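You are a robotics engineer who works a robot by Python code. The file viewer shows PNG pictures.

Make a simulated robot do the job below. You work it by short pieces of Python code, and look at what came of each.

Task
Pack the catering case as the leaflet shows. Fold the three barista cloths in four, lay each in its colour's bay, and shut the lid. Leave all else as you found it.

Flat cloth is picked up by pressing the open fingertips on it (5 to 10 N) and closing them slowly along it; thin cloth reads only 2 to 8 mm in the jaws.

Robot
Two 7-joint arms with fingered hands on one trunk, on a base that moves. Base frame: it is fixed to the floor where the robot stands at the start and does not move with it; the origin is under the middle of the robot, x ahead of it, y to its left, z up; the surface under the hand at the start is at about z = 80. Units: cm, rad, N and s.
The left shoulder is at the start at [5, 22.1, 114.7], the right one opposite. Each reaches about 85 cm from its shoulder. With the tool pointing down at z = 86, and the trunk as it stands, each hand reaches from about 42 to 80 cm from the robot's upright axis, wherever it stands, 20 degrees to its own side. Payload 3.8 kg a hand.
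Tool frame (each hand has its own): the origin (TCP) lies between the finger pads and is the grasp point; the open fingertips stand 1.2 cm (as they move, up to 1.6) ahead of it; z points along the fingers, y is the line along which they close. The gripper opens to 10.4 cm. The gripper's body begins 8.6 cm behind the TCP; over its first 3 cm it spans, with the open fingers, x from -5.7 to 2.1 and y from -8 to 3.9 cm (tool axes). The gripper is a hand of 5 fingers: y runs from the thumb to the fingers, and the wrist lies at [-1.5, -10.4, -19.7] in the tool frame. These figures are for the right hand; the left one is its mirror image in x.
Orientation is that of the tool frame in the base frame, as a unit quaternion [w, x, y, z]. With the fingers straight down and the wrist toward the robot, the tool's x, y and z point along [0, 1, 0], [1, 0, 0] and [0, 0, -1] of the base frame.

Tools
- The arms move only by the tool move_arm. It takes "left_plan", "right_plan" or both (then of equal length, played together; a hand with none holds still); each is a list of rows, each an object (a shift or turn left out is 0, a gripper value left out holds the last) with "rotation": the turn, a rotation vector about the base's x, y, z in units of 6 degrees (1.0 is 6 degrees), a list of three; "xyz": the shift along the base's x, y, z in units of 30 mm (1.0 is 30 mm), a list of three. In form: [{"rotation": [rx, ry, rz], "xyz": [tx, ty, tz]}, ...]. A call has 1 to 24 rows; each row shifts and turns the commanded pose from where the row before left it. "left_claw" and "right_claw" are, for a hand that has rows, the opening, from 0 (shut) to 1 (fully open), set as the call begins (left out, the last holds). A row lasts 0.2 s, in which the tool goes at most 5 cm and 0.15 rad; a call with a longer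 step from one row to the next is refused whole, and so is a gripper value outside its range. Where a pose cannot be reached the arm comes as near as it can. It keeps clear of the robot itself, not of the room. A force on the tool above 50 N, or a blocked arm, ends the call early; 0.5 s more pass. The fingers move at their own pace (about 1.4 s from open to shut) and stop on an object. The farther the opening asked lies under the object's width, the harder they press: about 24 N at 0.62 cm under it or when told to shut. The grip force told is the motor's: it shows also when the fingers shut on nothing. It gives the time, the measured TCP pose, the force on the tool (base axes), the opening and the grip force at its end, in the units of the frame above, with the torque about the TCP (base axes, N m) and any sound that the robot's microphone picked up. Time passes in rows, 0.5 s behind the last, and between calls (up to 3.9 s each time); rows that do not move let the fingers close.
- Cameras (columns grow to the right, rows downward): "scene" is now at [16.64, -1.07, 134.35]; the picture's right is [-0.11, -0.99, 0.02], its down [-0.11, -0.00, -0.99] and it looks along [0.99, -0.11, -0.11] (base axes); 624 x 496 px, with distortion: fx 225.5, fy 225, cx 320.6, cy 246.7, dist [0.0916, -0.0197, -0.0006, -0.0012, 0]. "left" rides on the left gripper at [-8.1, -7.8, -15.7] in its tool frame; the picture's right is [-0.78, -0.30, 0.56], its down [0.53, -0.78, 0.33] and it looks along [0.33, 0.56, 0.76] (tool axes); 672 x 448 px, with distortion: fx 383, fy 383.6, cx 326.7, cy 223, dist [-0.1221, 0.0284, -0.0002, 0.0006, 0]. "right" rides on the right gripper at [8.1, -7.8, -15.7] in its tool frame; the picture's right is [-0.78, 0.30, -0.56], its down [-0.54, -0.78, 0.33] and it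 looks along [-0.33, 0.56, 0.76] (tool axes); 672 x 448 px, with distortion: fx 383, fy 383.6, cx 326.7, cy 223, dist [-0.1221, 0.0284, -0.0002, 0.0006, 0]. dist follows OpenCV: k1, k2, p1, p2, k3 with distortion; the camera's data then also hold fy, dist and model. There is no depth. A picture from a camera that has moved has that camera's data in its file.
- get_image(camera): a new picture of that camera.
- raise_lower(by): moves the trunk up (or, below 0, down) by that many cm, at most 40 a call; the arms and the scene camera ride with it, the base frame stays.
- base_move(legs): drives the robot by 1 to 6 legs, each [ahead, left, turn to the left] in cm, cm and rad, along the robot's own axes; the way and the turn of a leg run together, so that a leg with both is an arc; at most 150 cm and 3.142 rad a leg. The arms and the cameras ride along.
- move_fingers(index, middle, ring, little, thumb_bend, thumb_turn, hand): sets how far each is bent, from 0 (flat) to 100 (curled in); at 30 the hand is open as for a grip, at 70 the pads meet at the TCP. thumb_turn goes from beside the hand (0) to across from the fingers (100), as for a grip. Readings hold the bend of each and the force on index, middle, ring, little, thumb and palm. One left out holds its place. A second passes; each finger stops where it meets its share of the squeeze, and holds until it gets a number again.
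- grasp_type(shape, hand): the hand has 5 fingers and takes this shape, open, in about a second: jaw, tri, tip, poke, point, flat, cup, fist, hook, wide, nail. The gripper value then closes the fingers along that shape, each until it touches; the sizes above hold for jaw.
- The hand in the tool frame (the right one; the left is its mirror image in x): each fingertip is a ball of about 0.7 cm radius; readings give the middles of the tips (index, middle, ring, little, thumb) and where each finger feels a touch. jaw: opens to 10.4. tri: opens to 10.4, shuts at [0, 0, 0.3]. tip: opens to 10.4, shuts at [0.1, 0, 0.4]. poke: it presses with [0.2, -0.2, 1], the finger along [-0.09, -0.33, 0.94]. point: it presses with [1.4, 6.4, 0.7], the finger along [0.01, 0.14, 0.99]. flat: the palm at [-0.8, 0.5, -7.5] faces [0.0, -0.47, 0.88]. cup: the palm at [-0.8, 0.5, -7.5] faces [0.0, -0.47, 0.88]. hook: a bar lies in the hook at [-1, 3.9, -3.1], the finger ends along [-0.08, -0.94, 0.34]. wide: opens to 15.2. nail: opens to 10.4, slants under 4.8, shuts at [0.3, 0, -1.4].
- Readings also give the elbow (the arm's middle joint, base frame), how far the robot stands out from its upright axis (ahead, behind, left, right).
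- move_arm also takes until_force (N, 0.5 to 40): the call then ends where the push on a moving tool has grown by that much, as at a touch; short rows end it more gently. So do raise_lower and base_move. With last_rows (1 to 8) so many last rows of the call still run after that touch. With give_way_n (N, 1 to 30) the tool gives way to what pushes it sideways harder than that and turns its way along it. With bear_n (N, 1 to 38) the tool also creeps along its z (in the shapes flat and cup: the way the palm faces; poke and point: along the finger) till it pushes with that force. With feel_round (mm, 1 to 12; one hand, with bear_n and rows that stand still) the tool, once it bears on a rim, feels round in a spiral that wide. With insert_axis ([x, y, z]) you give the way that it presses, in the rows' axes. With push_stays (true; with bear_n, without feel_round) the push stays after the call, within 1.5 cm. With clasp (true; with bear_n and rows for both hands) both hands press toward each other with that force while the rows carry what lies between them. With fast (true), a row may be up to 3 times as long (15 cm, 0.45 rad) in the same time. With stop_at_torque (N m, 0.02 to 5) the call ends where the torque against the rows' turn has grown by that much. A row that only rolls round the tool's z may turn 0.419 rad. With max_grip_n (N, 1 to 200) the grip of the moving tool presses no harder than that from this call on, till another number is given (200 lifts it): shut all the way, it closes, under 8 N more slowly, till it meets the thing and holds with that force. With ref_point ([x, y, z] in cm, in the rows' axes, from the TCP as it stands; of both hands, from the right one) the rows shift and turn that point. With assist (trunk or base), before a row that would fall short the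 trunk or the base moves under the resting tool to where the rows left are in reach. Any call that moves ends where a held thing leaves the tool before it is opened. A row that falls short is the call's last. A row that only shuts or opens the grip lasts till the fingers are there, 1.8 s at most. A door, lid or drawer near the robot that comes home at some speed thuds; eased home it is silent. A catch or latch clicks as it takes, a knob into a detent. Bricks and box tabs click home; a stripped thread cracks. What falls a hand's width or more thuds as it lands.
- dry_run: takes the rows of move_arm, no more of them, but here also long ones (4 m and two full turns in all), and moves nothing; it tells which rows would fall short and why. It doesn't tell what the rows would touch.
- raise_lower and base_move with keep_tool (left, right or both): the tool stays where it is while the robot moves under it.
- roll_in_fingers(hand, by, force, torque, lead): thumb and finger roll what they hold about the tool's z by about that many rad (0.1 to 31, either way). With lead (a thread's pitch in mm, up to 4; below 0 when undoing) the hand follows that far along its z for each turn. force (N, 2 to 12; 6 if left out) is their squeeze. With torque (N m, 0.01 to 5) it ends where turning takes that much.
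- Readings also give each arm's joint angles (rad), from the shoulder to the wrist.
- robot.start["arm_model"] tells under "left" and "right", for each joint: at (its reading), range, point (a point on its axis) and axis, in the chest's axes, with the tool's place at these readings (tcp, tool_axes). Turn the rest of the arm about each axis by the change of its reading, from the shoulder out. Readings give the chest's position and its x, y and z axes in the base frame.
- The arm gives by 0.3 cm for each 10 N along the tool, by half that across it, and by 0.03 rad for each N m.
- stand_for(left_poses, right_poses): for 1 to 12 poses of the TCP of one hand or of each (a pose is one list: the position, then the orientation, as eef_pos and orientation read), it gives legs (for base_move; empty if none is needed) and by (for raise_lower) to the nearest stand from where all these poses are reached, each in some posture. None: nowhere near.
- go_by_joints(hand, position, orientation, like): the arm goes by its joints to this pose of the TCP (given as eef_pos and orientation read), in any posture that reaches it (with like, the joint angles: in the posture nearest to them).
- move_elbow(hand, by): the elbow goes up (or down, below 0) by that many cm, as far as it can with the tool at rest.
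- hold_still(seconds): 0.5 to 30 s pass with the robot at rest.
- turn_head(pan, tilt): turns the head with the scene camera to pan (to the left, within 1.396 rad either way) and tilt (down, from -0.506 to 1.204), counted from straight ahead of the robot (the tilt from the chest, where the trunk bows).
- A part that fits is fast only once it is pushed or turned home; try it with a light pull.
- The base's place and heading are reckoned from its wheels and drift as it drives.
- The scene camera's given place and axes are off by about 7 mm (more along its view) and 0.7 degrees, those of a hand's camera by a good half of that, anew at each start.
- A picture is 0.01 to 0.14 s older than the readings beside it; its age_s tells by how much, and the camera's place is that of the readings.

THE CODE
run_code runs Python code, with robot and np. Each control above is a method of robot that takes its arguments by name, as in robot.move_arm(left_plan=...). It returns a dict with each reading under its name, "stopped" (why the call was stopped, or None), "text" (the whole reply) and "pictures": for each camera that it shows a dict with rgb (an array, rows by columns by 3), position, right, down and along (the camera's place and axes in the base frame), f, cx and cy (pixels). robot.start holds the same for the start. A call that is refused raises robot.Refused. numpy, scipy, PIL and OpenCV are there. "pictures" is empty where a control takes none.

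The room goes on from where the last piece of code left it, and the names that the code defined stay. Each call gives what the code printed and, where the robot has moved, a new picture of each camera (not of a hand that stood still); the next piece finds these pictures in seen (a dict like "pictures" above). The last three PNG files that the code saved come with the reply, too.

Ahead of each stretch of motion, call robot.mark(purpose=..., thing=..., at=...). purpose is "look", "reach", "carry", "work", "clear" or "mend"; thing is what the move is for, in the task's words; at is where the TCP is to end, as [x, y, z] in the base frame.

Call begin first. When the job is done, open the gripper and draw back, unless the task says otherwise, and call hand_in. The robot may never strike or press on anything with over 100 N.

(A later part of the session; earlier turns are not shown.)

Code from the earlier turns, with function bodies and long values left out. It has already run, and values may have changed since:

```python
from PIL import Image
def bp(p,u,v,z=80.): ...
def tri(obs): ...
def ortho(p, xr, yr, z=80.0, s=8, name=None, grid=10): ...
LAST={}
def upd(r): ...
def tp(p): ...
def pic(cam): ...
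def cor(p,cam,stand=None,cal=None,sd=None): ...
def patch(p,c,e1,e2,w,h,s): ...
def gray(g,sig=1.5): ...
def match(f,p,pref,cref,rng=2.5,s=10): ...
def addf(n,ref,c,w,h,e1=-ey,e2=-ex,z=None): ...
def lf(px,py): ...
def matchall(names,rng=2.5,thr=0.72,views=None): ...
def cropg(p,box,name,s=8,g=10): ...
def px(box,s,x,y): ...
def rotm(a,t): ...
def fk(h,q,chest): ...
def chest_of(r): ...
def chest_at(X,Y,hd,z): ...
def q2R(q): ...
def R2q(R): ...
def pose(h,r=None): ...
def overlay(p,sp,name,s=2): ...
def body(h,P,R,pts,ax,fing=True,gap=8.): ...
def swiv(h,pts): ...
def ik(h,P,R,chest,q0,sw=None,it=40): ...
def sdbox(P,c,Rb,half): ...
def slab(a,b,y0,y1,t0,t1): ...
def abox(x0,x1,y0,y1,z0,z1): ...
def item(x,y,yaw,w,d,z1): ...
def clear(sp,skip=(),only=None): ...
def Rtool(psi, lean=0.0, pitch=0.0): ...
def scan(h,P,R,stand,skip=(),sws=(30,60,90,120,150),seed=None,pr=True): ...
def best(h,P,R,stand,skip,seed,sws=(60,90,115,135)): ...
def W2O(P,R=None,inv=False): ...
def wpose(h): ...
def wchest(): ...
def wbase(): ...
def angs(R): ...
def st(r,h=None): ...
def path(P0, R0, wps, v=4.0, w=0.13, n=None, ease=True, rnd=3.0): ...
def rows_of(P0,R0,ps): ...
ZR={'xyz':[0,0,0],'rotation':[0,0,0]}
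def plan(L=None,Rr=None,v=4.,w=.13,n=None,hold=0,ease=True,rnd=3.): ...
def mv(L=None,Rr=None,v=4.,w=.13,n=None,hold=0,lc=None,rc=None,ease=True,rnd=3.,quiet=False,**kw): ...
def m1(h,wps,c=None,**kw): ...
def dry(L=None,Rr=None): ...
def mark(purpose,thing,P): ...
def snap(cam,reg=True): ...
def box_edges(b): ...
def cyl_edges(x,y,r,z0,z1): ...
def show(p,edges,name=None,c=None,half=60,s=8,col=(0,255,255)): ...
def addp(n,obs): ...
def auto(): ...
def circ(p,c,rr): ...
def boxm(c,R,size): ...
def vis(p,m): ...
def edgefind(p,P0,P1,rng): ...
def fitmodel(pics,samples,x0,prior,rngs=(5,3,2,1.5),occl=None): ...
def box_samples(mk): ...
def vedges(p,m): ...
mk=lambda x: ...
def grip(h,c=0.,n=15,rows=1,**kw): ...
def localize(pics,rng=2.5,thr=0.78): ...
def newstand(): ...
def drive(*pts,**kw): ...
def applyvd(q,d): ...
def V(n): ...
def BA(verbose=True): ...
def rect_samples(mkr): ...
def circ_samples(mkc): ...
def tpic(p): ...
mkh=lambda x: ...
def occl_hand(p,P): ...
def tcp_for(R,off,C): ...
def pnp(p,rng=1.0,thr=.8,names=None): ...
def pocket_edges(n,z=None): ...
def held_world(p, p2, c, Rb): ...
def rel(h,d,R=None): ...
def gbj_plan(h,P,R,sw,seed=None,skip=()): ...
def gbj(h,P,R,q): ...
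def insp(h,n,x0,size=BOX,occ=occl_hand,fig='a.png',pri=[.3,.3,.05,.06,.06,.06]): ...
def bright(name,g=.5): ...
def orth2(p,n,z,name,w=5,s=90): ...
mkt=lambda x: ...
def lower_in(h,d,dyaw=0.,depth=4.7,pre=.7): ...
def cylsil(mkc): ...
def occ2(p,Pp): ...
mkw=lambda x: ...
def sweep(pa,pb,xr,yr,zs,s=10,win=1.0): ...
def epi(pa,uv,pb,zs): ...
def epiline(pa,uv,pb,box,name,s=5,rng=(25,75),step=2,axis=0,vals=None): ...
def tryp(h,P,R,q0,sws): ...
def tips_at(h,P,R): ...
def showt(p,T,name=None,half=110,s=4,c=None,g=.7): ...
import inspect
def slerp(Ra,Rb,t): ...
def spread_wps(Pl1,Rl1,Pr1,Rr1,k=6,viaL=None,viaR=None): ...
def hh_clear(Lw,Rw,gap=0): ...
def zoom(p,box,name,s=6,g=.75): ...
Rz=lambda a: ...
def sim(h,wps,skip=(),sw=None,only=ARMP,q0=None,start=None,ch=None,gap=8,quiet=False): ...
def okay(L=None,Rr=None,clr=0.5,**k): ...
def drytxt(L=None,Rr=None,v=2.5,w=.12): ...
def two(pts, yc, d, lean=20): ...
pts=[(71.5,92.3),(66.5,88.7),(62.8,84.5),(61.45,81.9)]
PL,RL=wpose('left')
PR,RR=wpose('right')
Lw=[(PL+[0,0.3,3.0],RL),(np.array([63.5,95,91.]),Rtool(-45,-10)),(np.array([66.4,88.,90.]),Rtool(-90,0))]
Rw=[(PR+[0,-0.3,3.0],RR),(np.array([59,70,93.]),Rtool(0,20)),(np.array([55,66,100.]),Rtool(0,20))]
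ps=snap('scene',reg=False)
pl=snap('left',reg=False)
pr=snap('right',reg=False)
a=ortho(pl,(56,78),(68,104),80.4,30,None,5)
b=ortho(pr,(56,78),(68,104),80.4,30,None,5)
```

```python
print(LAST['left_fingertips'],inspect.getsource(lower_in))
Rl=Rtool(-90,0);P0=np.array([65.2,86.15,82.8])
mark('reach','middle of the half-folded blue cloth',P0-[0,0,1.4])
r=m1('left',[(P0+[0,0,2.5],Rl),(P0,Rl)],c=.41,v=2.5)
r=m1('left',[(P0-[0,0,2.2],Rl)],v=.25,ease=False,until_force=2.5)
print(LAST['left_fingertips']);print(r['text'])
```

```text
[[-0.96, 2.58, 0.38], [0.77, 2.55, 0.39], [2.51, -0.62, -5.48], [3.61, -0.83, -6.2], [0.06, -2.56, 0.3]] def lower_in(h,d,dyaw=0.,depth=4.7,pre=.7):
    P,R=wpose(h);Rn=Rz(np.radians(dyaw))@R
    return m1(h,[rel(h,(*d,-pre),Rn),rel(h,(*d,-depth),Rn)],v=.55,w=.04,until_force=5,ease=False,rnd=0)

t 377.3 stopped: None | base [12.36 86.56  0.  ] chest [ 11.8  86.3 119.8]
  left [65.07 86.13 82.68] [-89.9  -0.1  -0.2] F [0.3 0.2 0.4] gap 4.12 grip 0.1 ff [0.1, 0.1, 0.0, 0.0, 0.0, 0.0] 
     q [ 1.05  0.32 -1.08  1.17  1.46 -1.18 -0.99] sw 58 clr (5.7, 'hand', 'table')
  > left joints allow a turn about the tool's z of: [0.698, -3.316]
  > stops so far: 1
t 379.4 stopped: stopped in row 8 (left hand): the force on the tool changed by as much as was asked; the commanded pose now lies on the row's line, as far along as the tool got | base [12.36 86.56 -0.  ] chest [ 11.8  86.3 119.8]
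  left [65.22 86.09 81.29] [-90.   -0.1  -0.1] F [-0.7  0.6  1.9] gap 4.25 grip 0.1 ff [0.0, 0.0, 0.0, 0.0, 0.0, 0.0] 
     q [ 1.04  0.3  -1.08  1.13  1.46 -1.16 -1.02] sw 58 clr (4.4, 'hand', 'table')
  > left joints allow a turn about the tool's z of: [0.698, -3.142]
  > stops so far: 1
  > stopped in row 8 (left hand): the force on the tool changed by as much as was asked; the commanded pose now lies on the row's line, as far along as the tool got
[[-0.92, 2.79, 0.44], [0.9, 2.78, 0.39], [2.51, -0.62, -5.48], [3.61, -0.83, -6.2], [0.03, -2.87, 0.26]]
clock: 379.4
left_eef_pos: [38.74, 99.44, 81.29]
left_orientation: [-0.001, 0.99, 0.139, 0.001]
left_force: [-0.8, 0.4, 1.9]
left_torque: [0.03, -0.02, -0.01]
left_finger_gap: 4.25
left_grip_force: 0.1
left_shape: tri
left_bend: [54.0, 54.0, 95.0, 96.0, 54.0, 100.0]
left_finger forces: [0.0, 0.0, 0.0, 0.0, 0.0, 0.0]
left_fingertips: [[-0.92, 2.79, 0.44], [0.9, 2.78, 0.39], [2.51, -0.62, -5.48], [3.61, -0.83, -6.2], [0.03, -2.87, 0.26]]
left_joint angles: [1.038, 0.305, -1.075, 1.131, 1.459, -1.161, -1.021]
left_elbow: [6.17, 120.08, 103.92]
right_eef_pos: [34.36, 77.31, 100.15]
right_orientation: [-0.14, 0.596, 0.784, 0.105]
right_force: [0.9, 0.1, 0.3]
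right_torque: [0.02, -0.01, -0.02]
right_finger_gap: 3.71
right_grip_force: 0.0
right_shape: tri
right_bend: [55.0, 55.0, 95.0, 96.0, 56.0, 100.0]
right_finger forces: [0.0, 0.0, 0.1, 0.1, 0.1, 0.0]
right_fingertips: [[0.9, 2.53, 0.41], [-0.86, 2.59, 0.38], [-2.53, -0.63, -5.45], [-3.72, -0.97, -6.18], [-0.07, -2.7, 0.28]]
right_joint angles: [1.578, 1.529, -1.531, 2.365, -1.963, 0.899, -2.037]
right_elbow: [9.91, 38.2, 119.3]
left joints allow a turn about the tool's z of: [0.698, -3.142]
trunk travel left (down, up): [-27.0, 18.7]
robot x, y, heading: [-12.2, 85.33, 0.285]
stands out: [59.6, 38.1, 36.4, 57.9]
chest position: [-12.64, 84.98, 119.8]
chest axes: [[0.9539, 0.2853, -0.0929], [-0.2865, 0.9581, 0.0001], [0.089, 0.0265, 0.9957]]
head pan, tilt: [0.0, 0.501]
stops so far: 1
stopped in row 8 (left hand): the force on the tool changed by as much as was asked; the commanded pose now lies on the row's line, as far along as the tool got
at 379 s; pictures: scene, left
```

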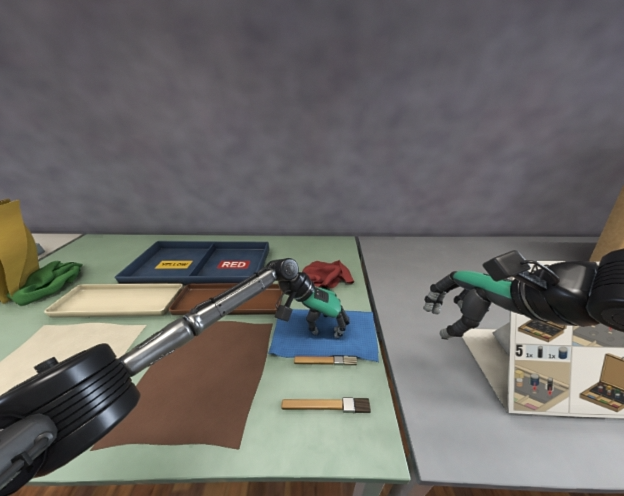

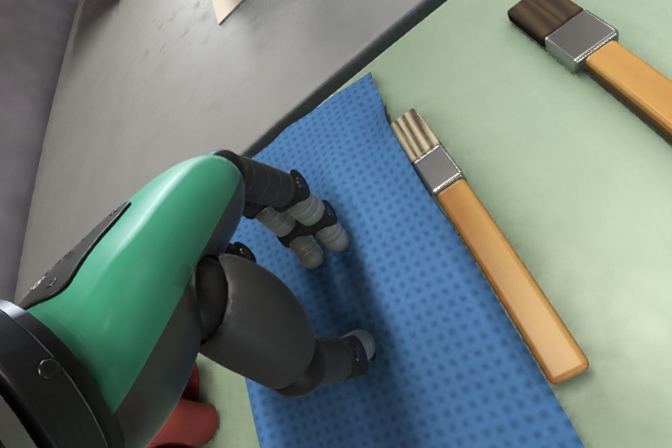

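```python
pl0=snap('left',reg=False);pr0=snap('right',reg=False)
mark('work','blue cloth: even out the first fold',[67,86.1,81.3])
r=m1('left',[rel('left',(1.8,0.05,0))],v=.5,ease=False)
ps=snap('scene',reg=False);pl=snap('left',reg=False);pr=snap('right',reg=False)
a=ortho(pr0,(56,78),(68,104),80.4,30,None,5);b=ortho(pr,(56,78),(68,104),80.4,30,None,5);Image.fromarray(np.vstack([a,b])).save('a.png')
a=ortho(pl0,(56,78),(68,104),80.4,30,None,5);b=ortho(pl,(56,78),(68,104),80.4,30,None,5);Image.fromarray(np.vstack([a,b])).save('b.png')
zoom(ps,(240,270,410,380),'s.png',8)
```

```text
t 380.7 stopped: None | base [12.36 86.56  0.  ] chest [ 11.8  86.3 119.8]
  left [67.21 86.17 81.36] [-90.   -0.1  -0.1] F [-0.7 -0.9  0.6] gap 4.3 grip 0.1 ff [0.1, 0.0, 0.0, 0.1, 0.0, 0.1] 
     q [ 1.08  0.24 -1.06  1.    1.48 -1.18 -1.09] sw 57 clr (4.4, 'hand', 'table')
  > left joints allow a turn about the tool's z of: [0.349, -2.967]
  > stops so far: 1
at 381 s; pictures: scene, left, a.png, b.png, s.png
```

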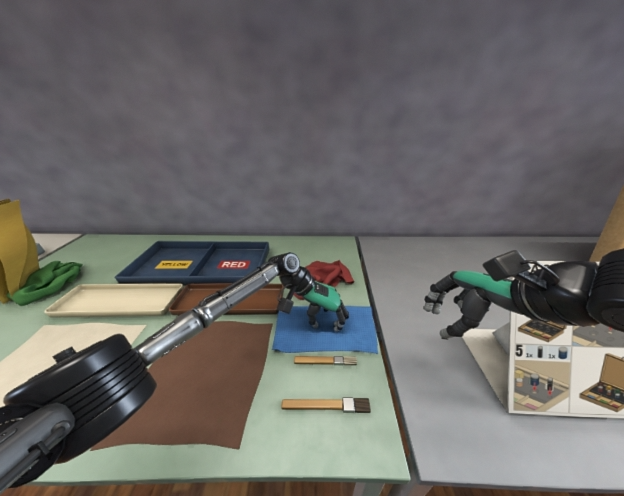

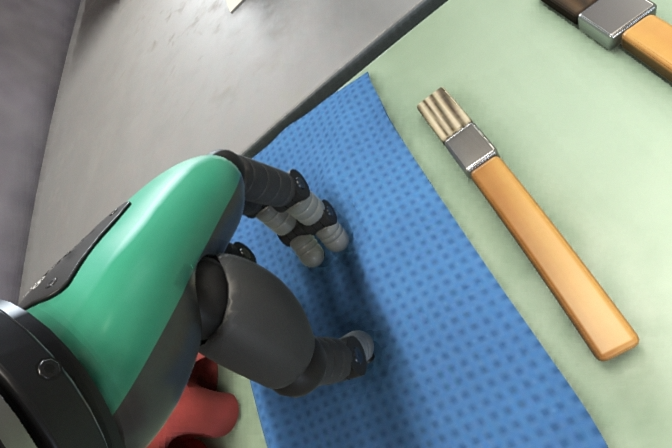

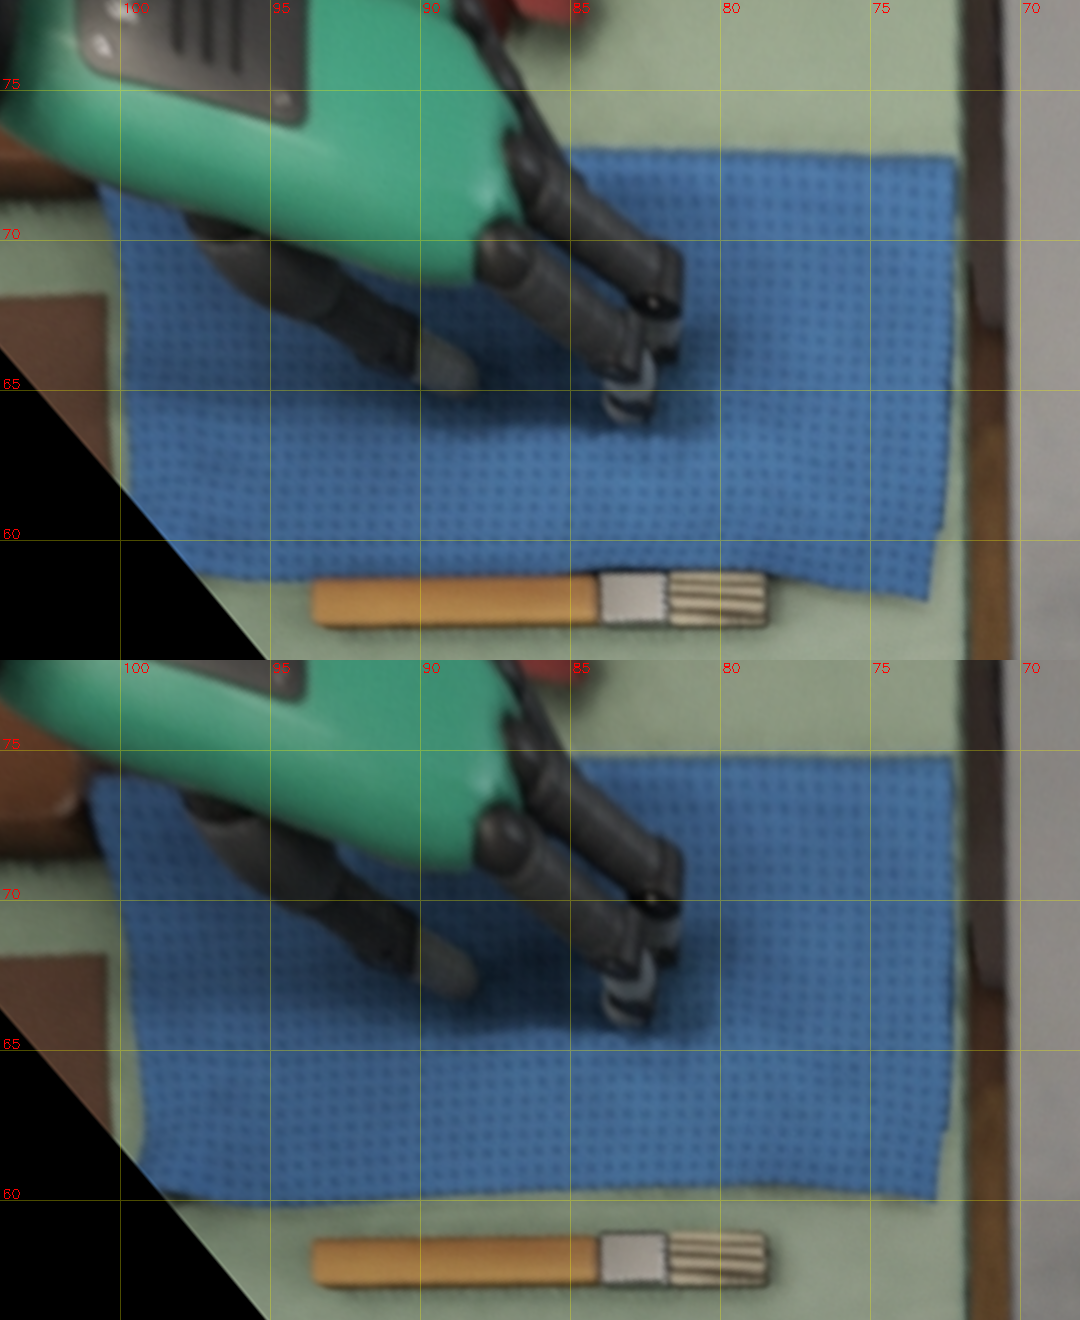

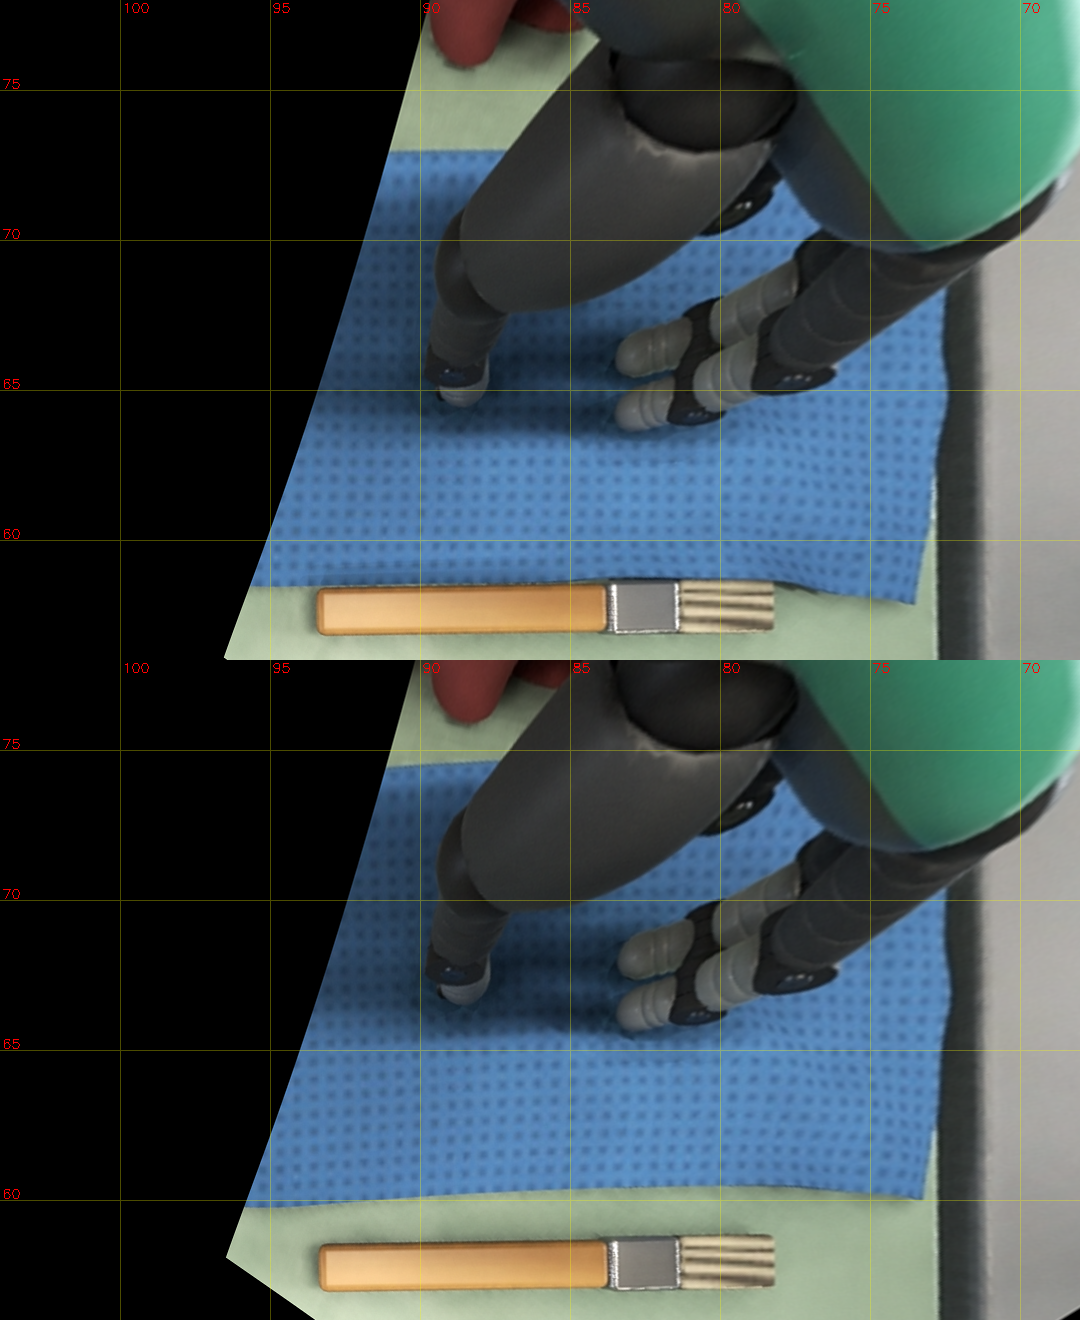

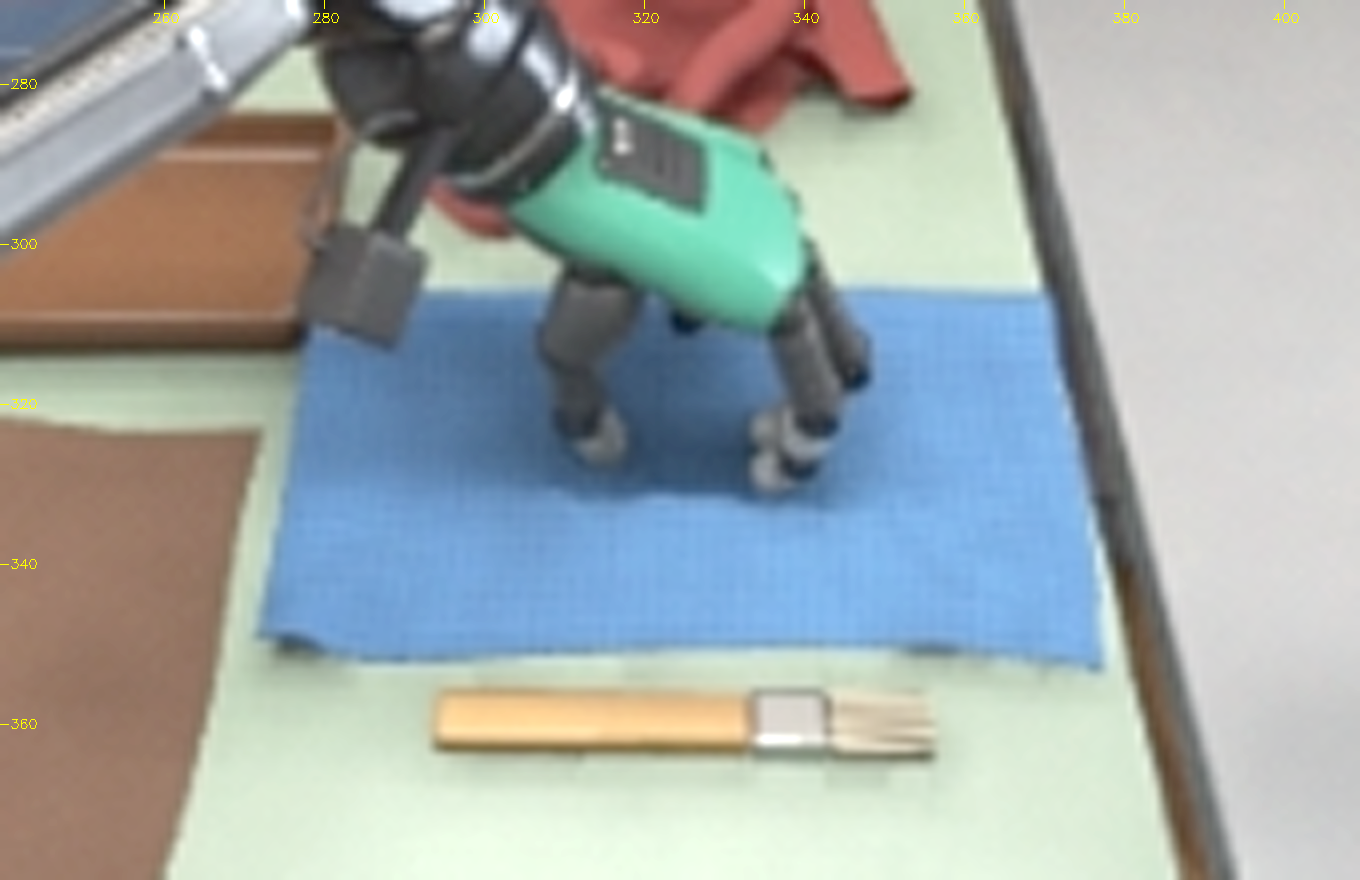

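```python
mark('reach','middle of the half-folded blue cloth',wpose('left')[0])
r=upd(robot.move_arm(left_plan=[ZR]*3,bear_n=6));st(r,'left')
r=upd(robot.move_arm(left_plan=[ZR]*8,left_claw=0,max_grip_n=7,bear_n=6));st(r,'left');print(LAST['left_fingertips'])
ps=snap('scene',reg=False);pl=snap('left',reg=False);pr=snap('right',reg=False)
zoom(ps,(240,270,410,380),'s.png',8);zoom(pr,(0,80,320,330),'r.png',4);zoom(pl,(200,60,600,448),'l.png',3)
```

```text
t 381.6 stopped: None | base [12.35 86.56 -0.  ] chest [ 11.8  86.3 119.8]
  left [67.12 86.08 81.43] [-90.4  -0.2   0. ] F [-0.6 -0.2  6.8] gap 4.33 grip 0.1 ff [0.0, 0.1, 0.0, 0.0, 0.0, 0.0] 
     q [ 1.07  0.24 -1.06  0.99  1.48 -1.18 -1.1 ] sw 57 clr (4.3, 'hand', 'table')
  > left joints allow a turn about the tool's z of: [0.349, -2.967]
  > stops so far: 1
t 383.8 stopped: None | base [12.35 86.56 -0.  ] chest [ 11.8  86.3 119.8]
  left [67.15 86.07 81.4 ] [-90.5  -0.2   0. ] F [ 0.3 -0.4  7. ] gap 0.0 grip 7.1 ff [0.1, 0.0, 0.0, 0.1, 0.0, 0.0] 
     q [ 1.08  0.24 -1.06  0.99  1.48 -1.18 -1.1 ] sw 57 clr (4.4, 'hand', 'table')
  > left joints allow a turn about the tool's z of: [0.349, -2.967]
  > stops so far: 1
[[-0.89, 0.04, 0.31], [0.8, 0.31, 0.47], [2.51, -0.75, -5.56], [3.56, -0.72, -6.37], [0.02, -1.17, 0.39]]
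at 384 s; pictures: scene, left, s.png, r.png, l.png
```

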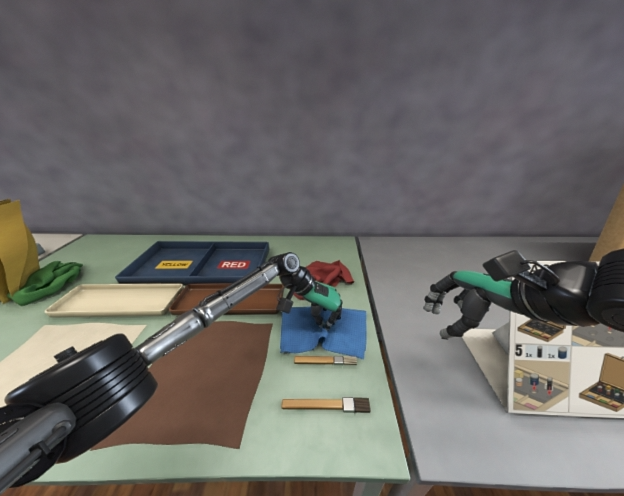

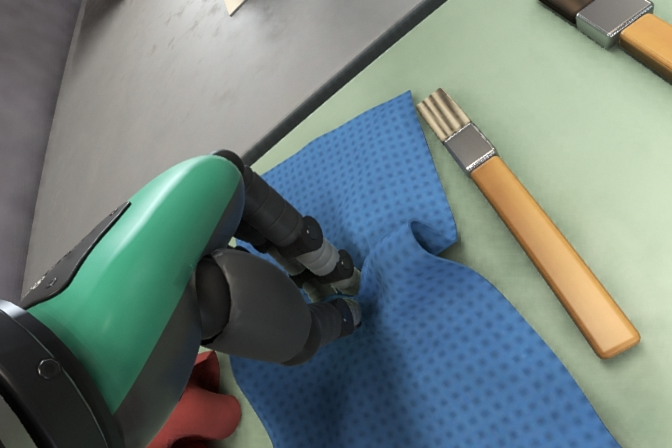

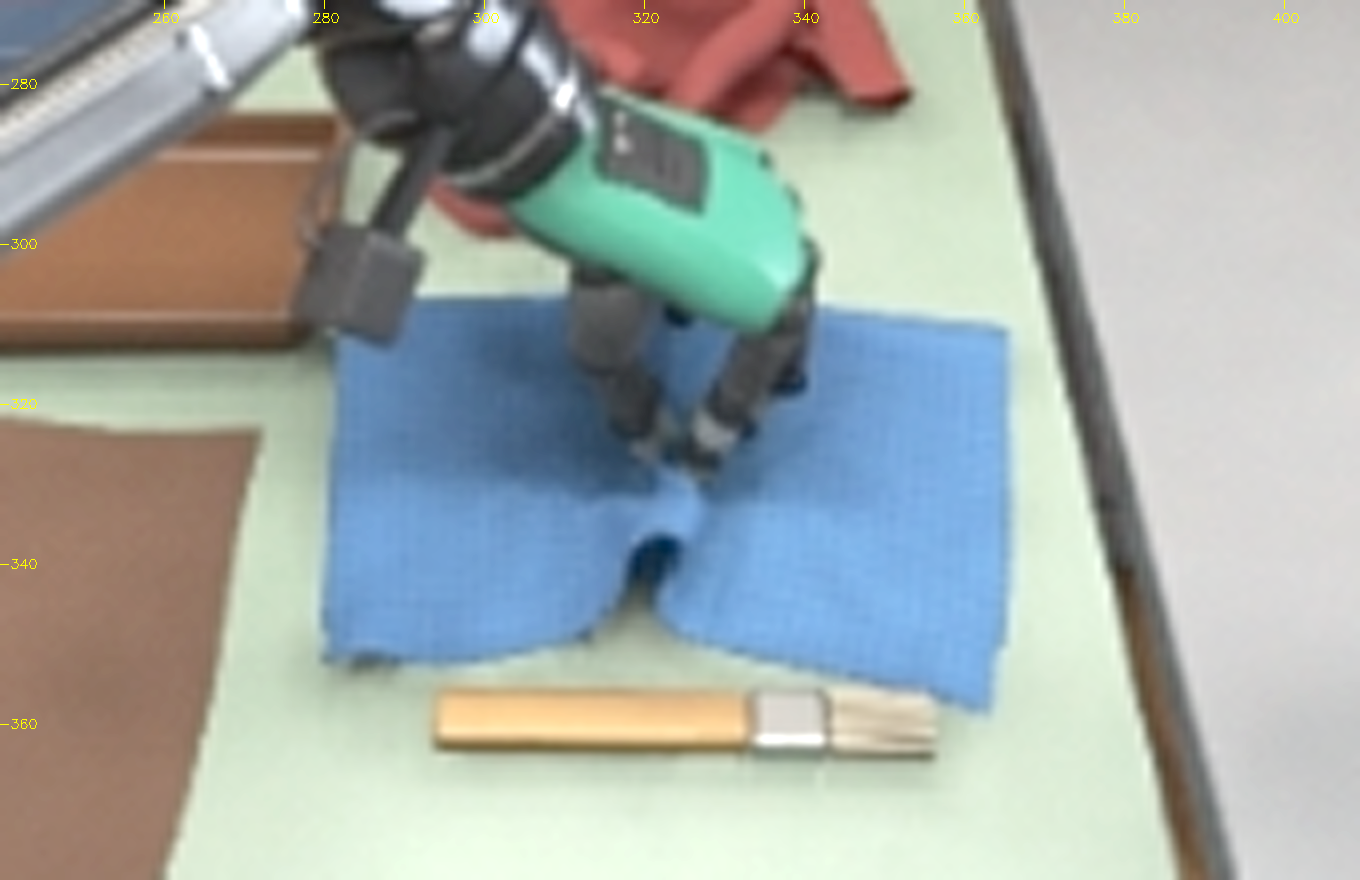

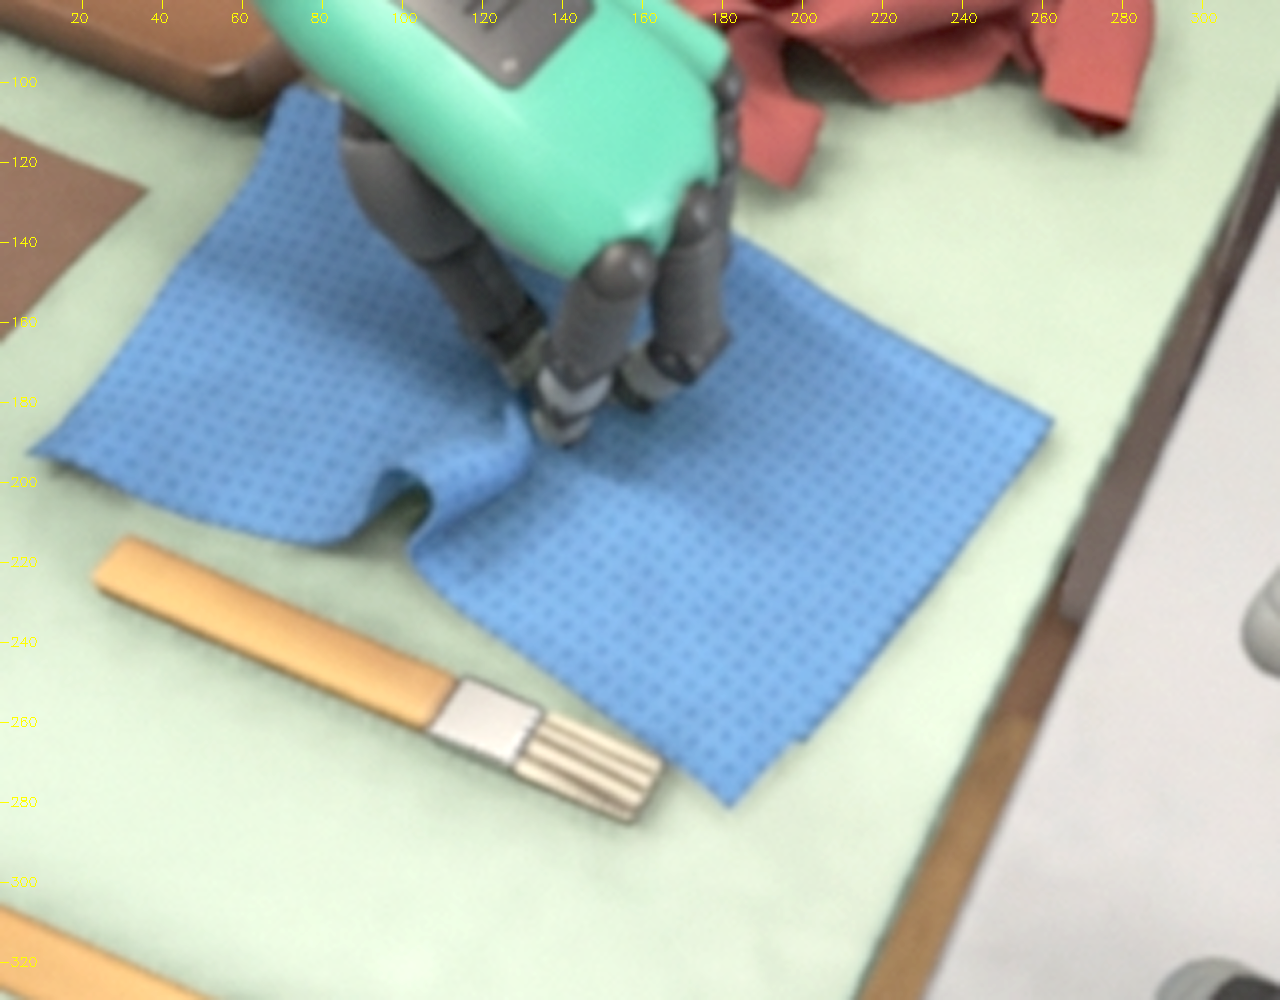

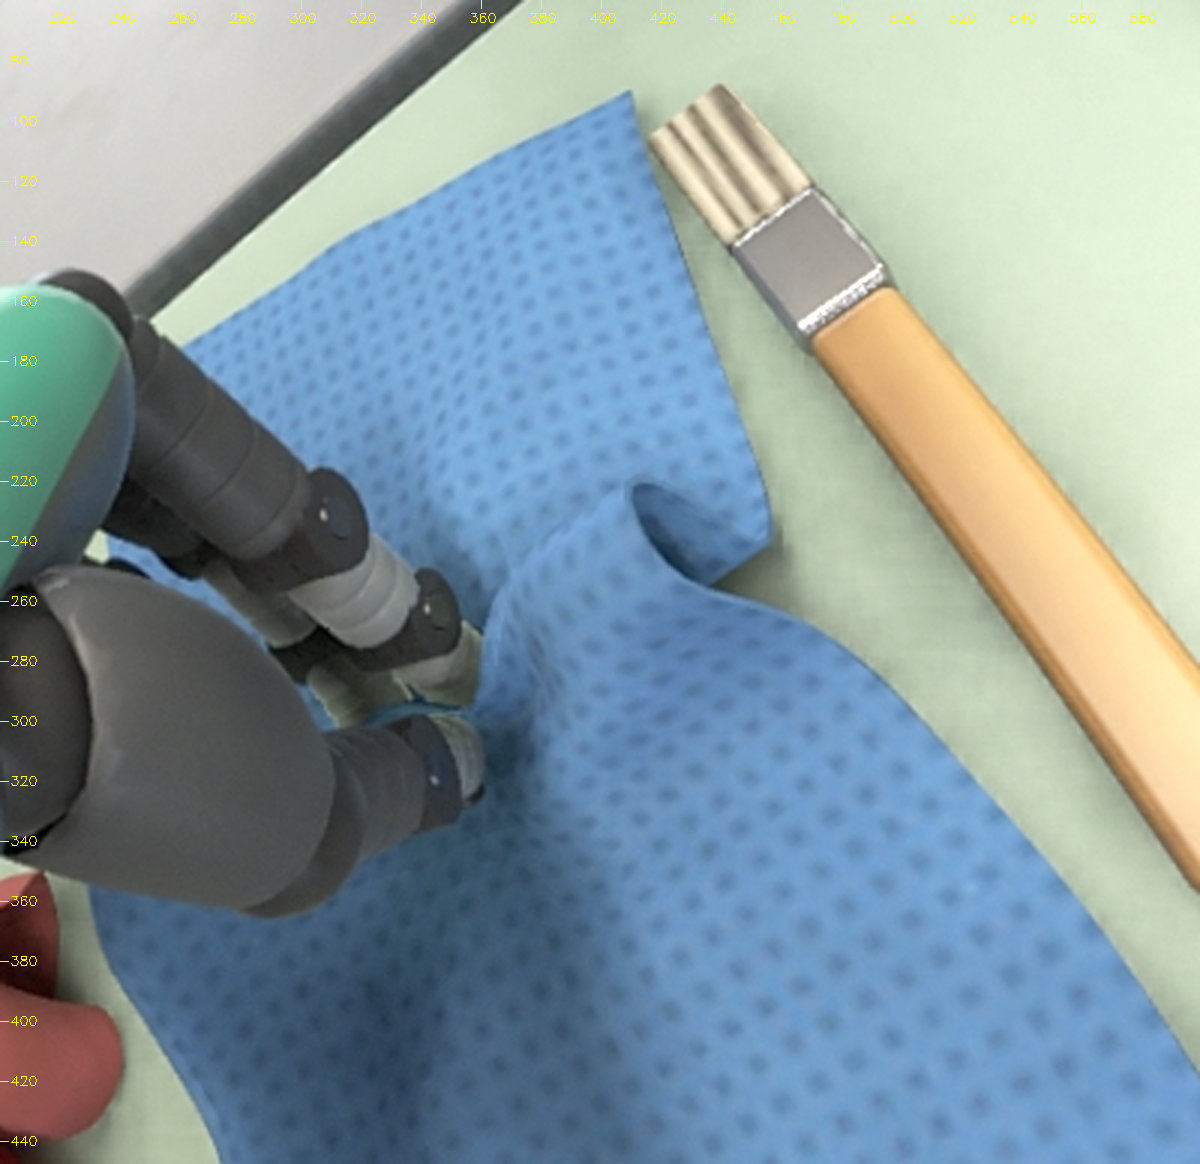

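```python
mark('work','blue cloth: second fold',[67.2,86.1,88])
r=m1('left',[rel('left',(0,0,0.6)),rel('left',(0,0,6))],c=0,v=.9,max_grip_n=20);print(LAST['left_fingertips'])
ps=snap('scene',reg=False);pl=snap('left',reg=False);pr=snap('right',reg=False)
zoom(ps,(240,270,410,380),'s.png',8);zoom(pr,(0,60,320,330),'r.png',4);zoom(pl,(200,60,600,448),'l.png',3)
```

```text
t 386.3 stopped: None | base [12.36 86.56 -0.  ] chest [ 11.9  86.3 119.8]
  left [67.06 86.13 87.06] [-90.4  -0.1   0. ] F [-0.   1.4  0.9] gap 0.0 grip 19.9 ff [0.1, 0.0, 0.0, 0.1, 0.1, 0.0] 
     q [ 1.13  0.29 -1.03  1.12  1.48 -1.26 -0.99] sw 56 clr (10.1, 'hand', 'table')
  > left joints allow a turn about the tool's z of: [0.524, -3.142]
  > stops so far: 1
[[-0.88, 0.08, 0.41], [0.78, 0.22, 0.43], [2.5, -0.39, -6.61], [3.65, -0.53, -6.94], [-0.02, -0.87, 0.26]]
at 386 s; pictures: scene, left, s.png, r.png, l.png
```

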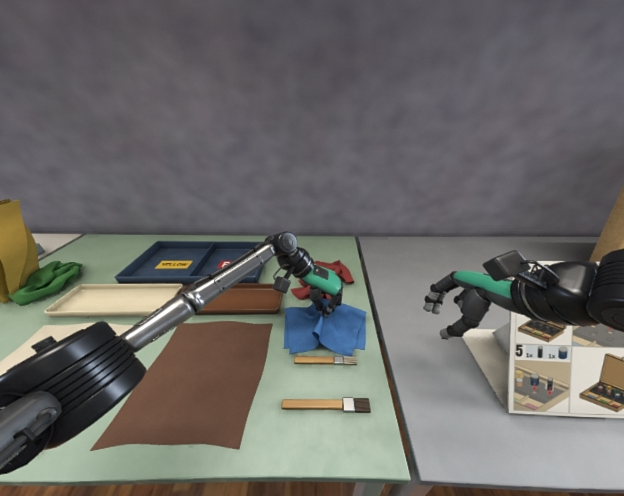

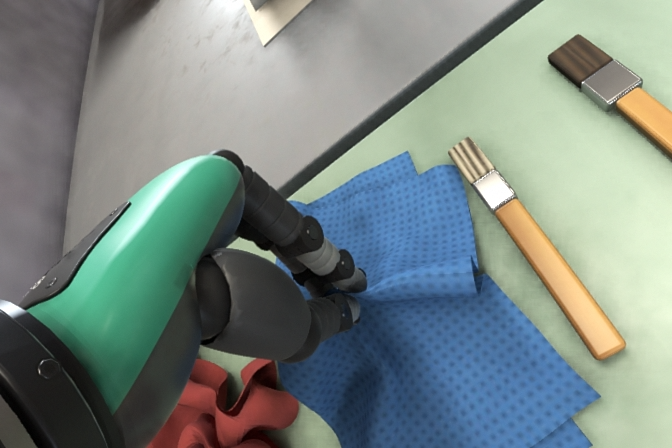

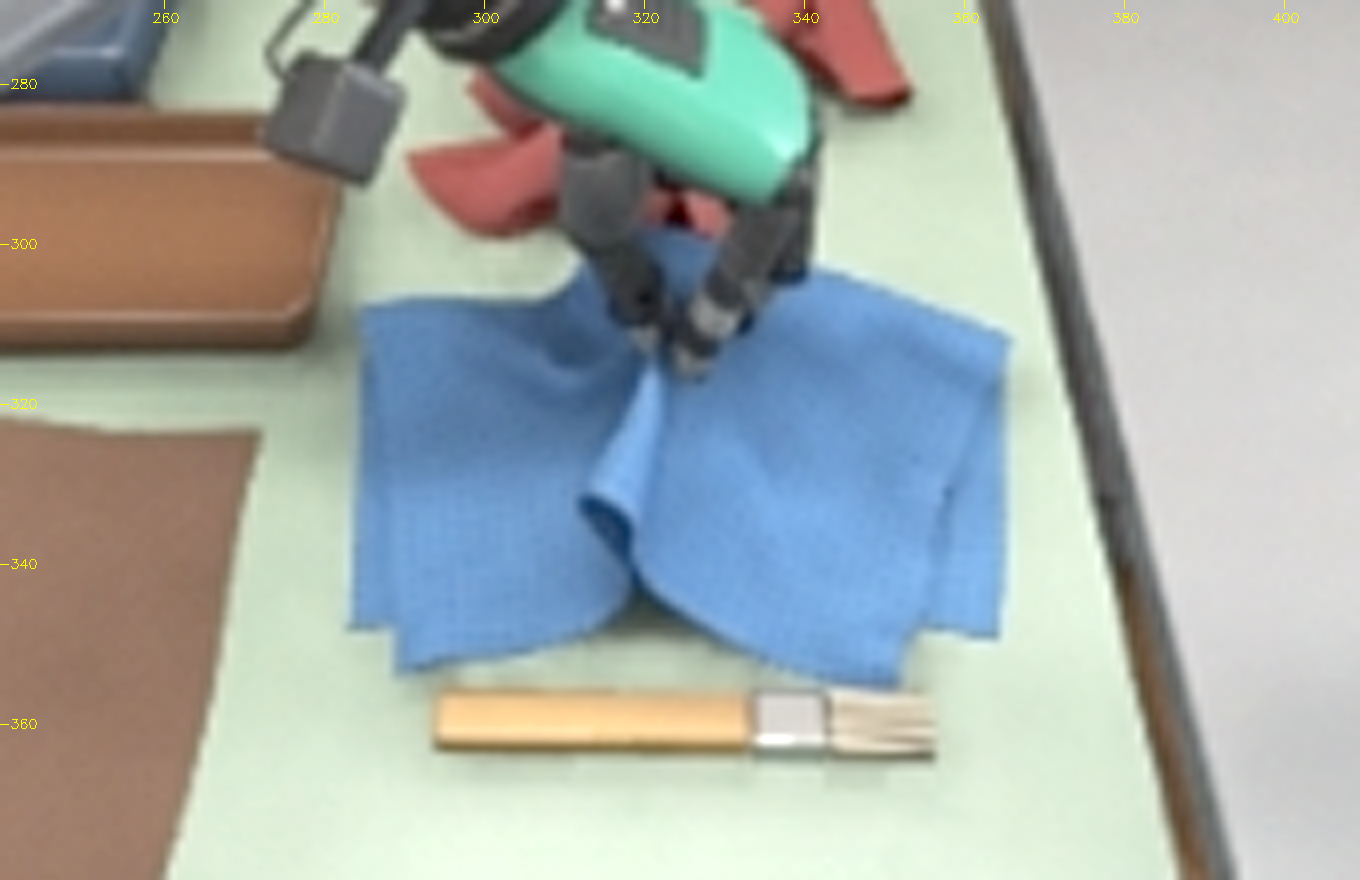

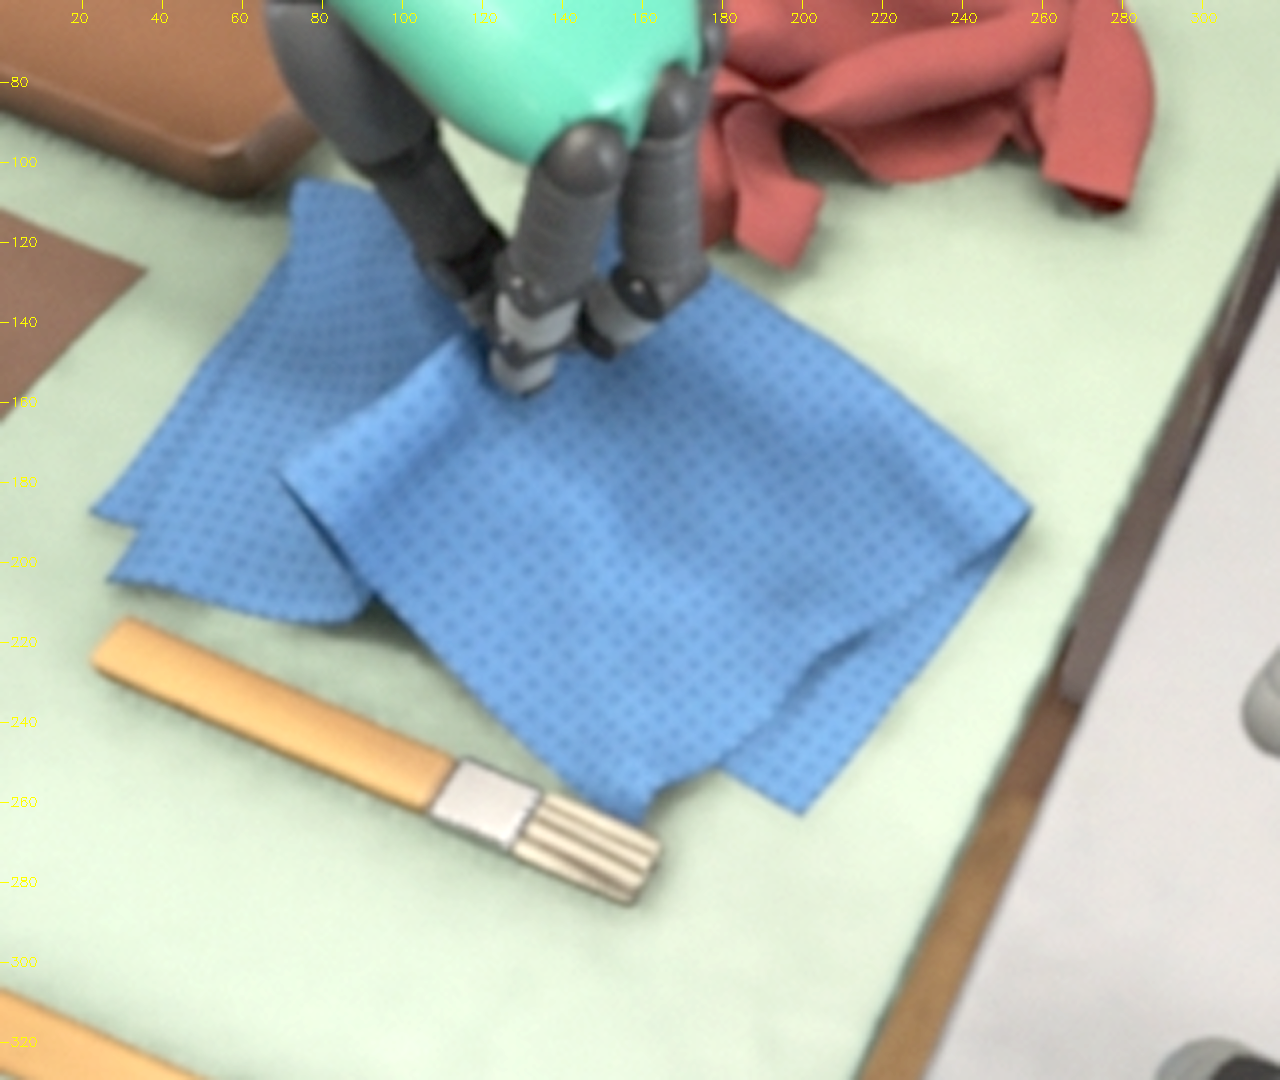

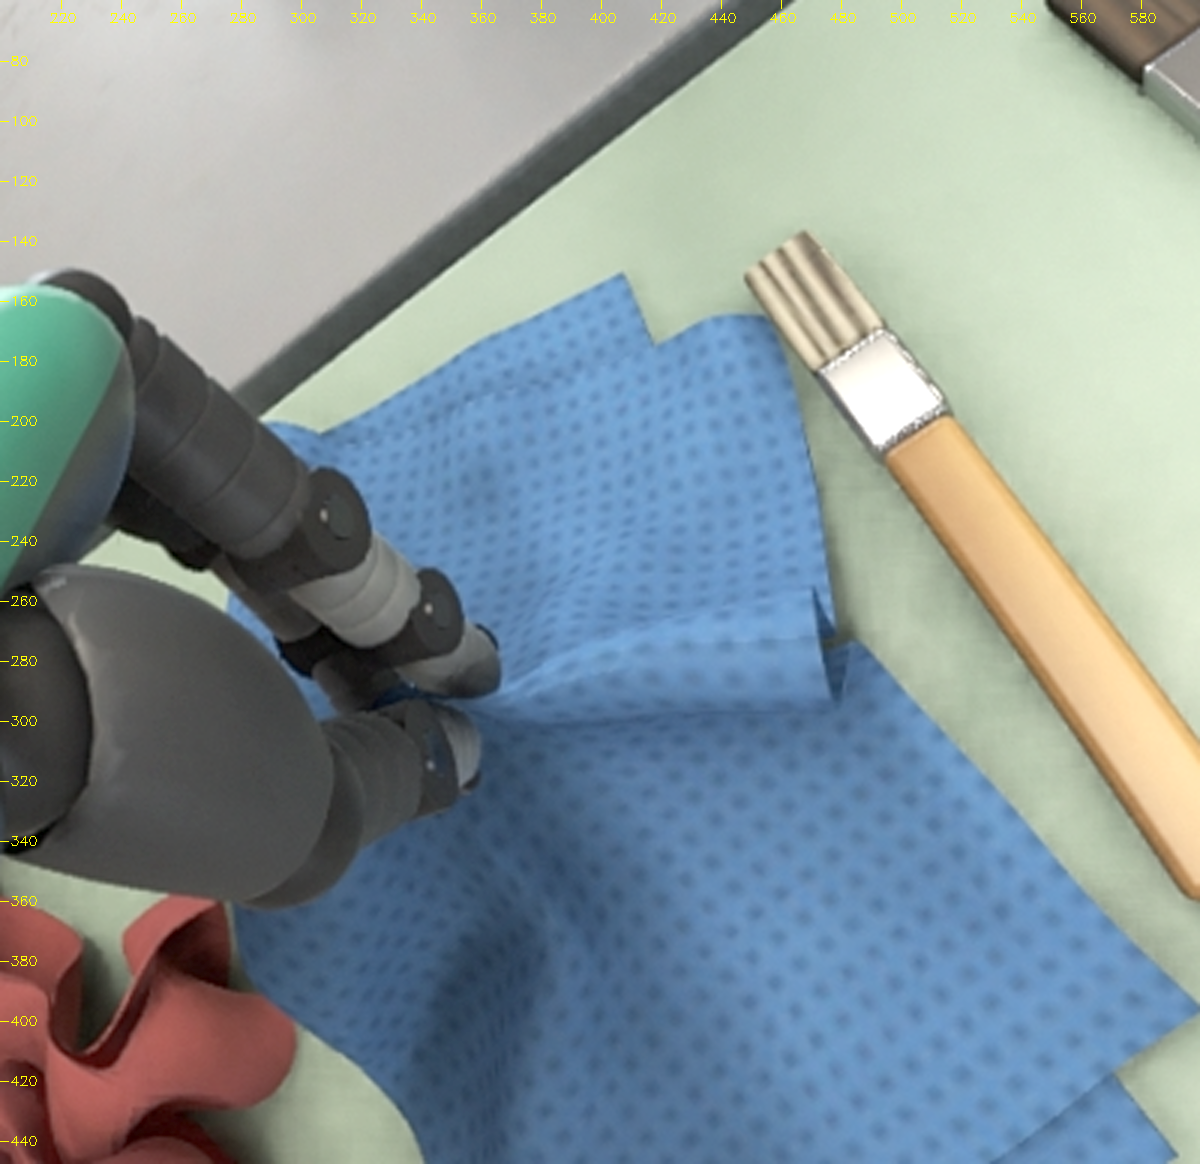

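```python
mark('mend','blue cloth: set the top layer down again',[68.5,86.1,81.5])
P,R=wpose('left')
r=m1('left',[(np.array([68.6,86.1,85.5]),R),(np.array([68.6,86.1,81.7]),R)],v=.8)
ps=snap('scene',reg=False);pl=snap('left',reg=False);pr=snap('right',reg=False)
zoom(ps,(240,270,410,380),'s.png',8);zoom(pr,(0,60,320,330),'r.png',4);zoom(pl,(200,60,600,448),'l.png',3)
```

```text
t 388.6 stopped: None | base [12.36 86.56 -0.  ] chest [ 11.9  86.3 119.8]
  left [68.57 86.11 81.6 ] [-90.4  -0.1   0. ] F [ 1.  -0.1  1.5] gap 0.0 grip 19.7 ff [0.0, 0.0, 0.0, 0.0, 0.1, 0.0] 
     q [ 1.1   0.19 -1.03  0.88  1.47 -1.2  -1.16] sw 55 clr (4.7, 'hand', 'table')
  > left joints allow a turn about the tool's z of: [0.349, -2.967]
  > stops so far: 1
at 389 s; pictures: scene, left, s.png, r.png, l.png
```

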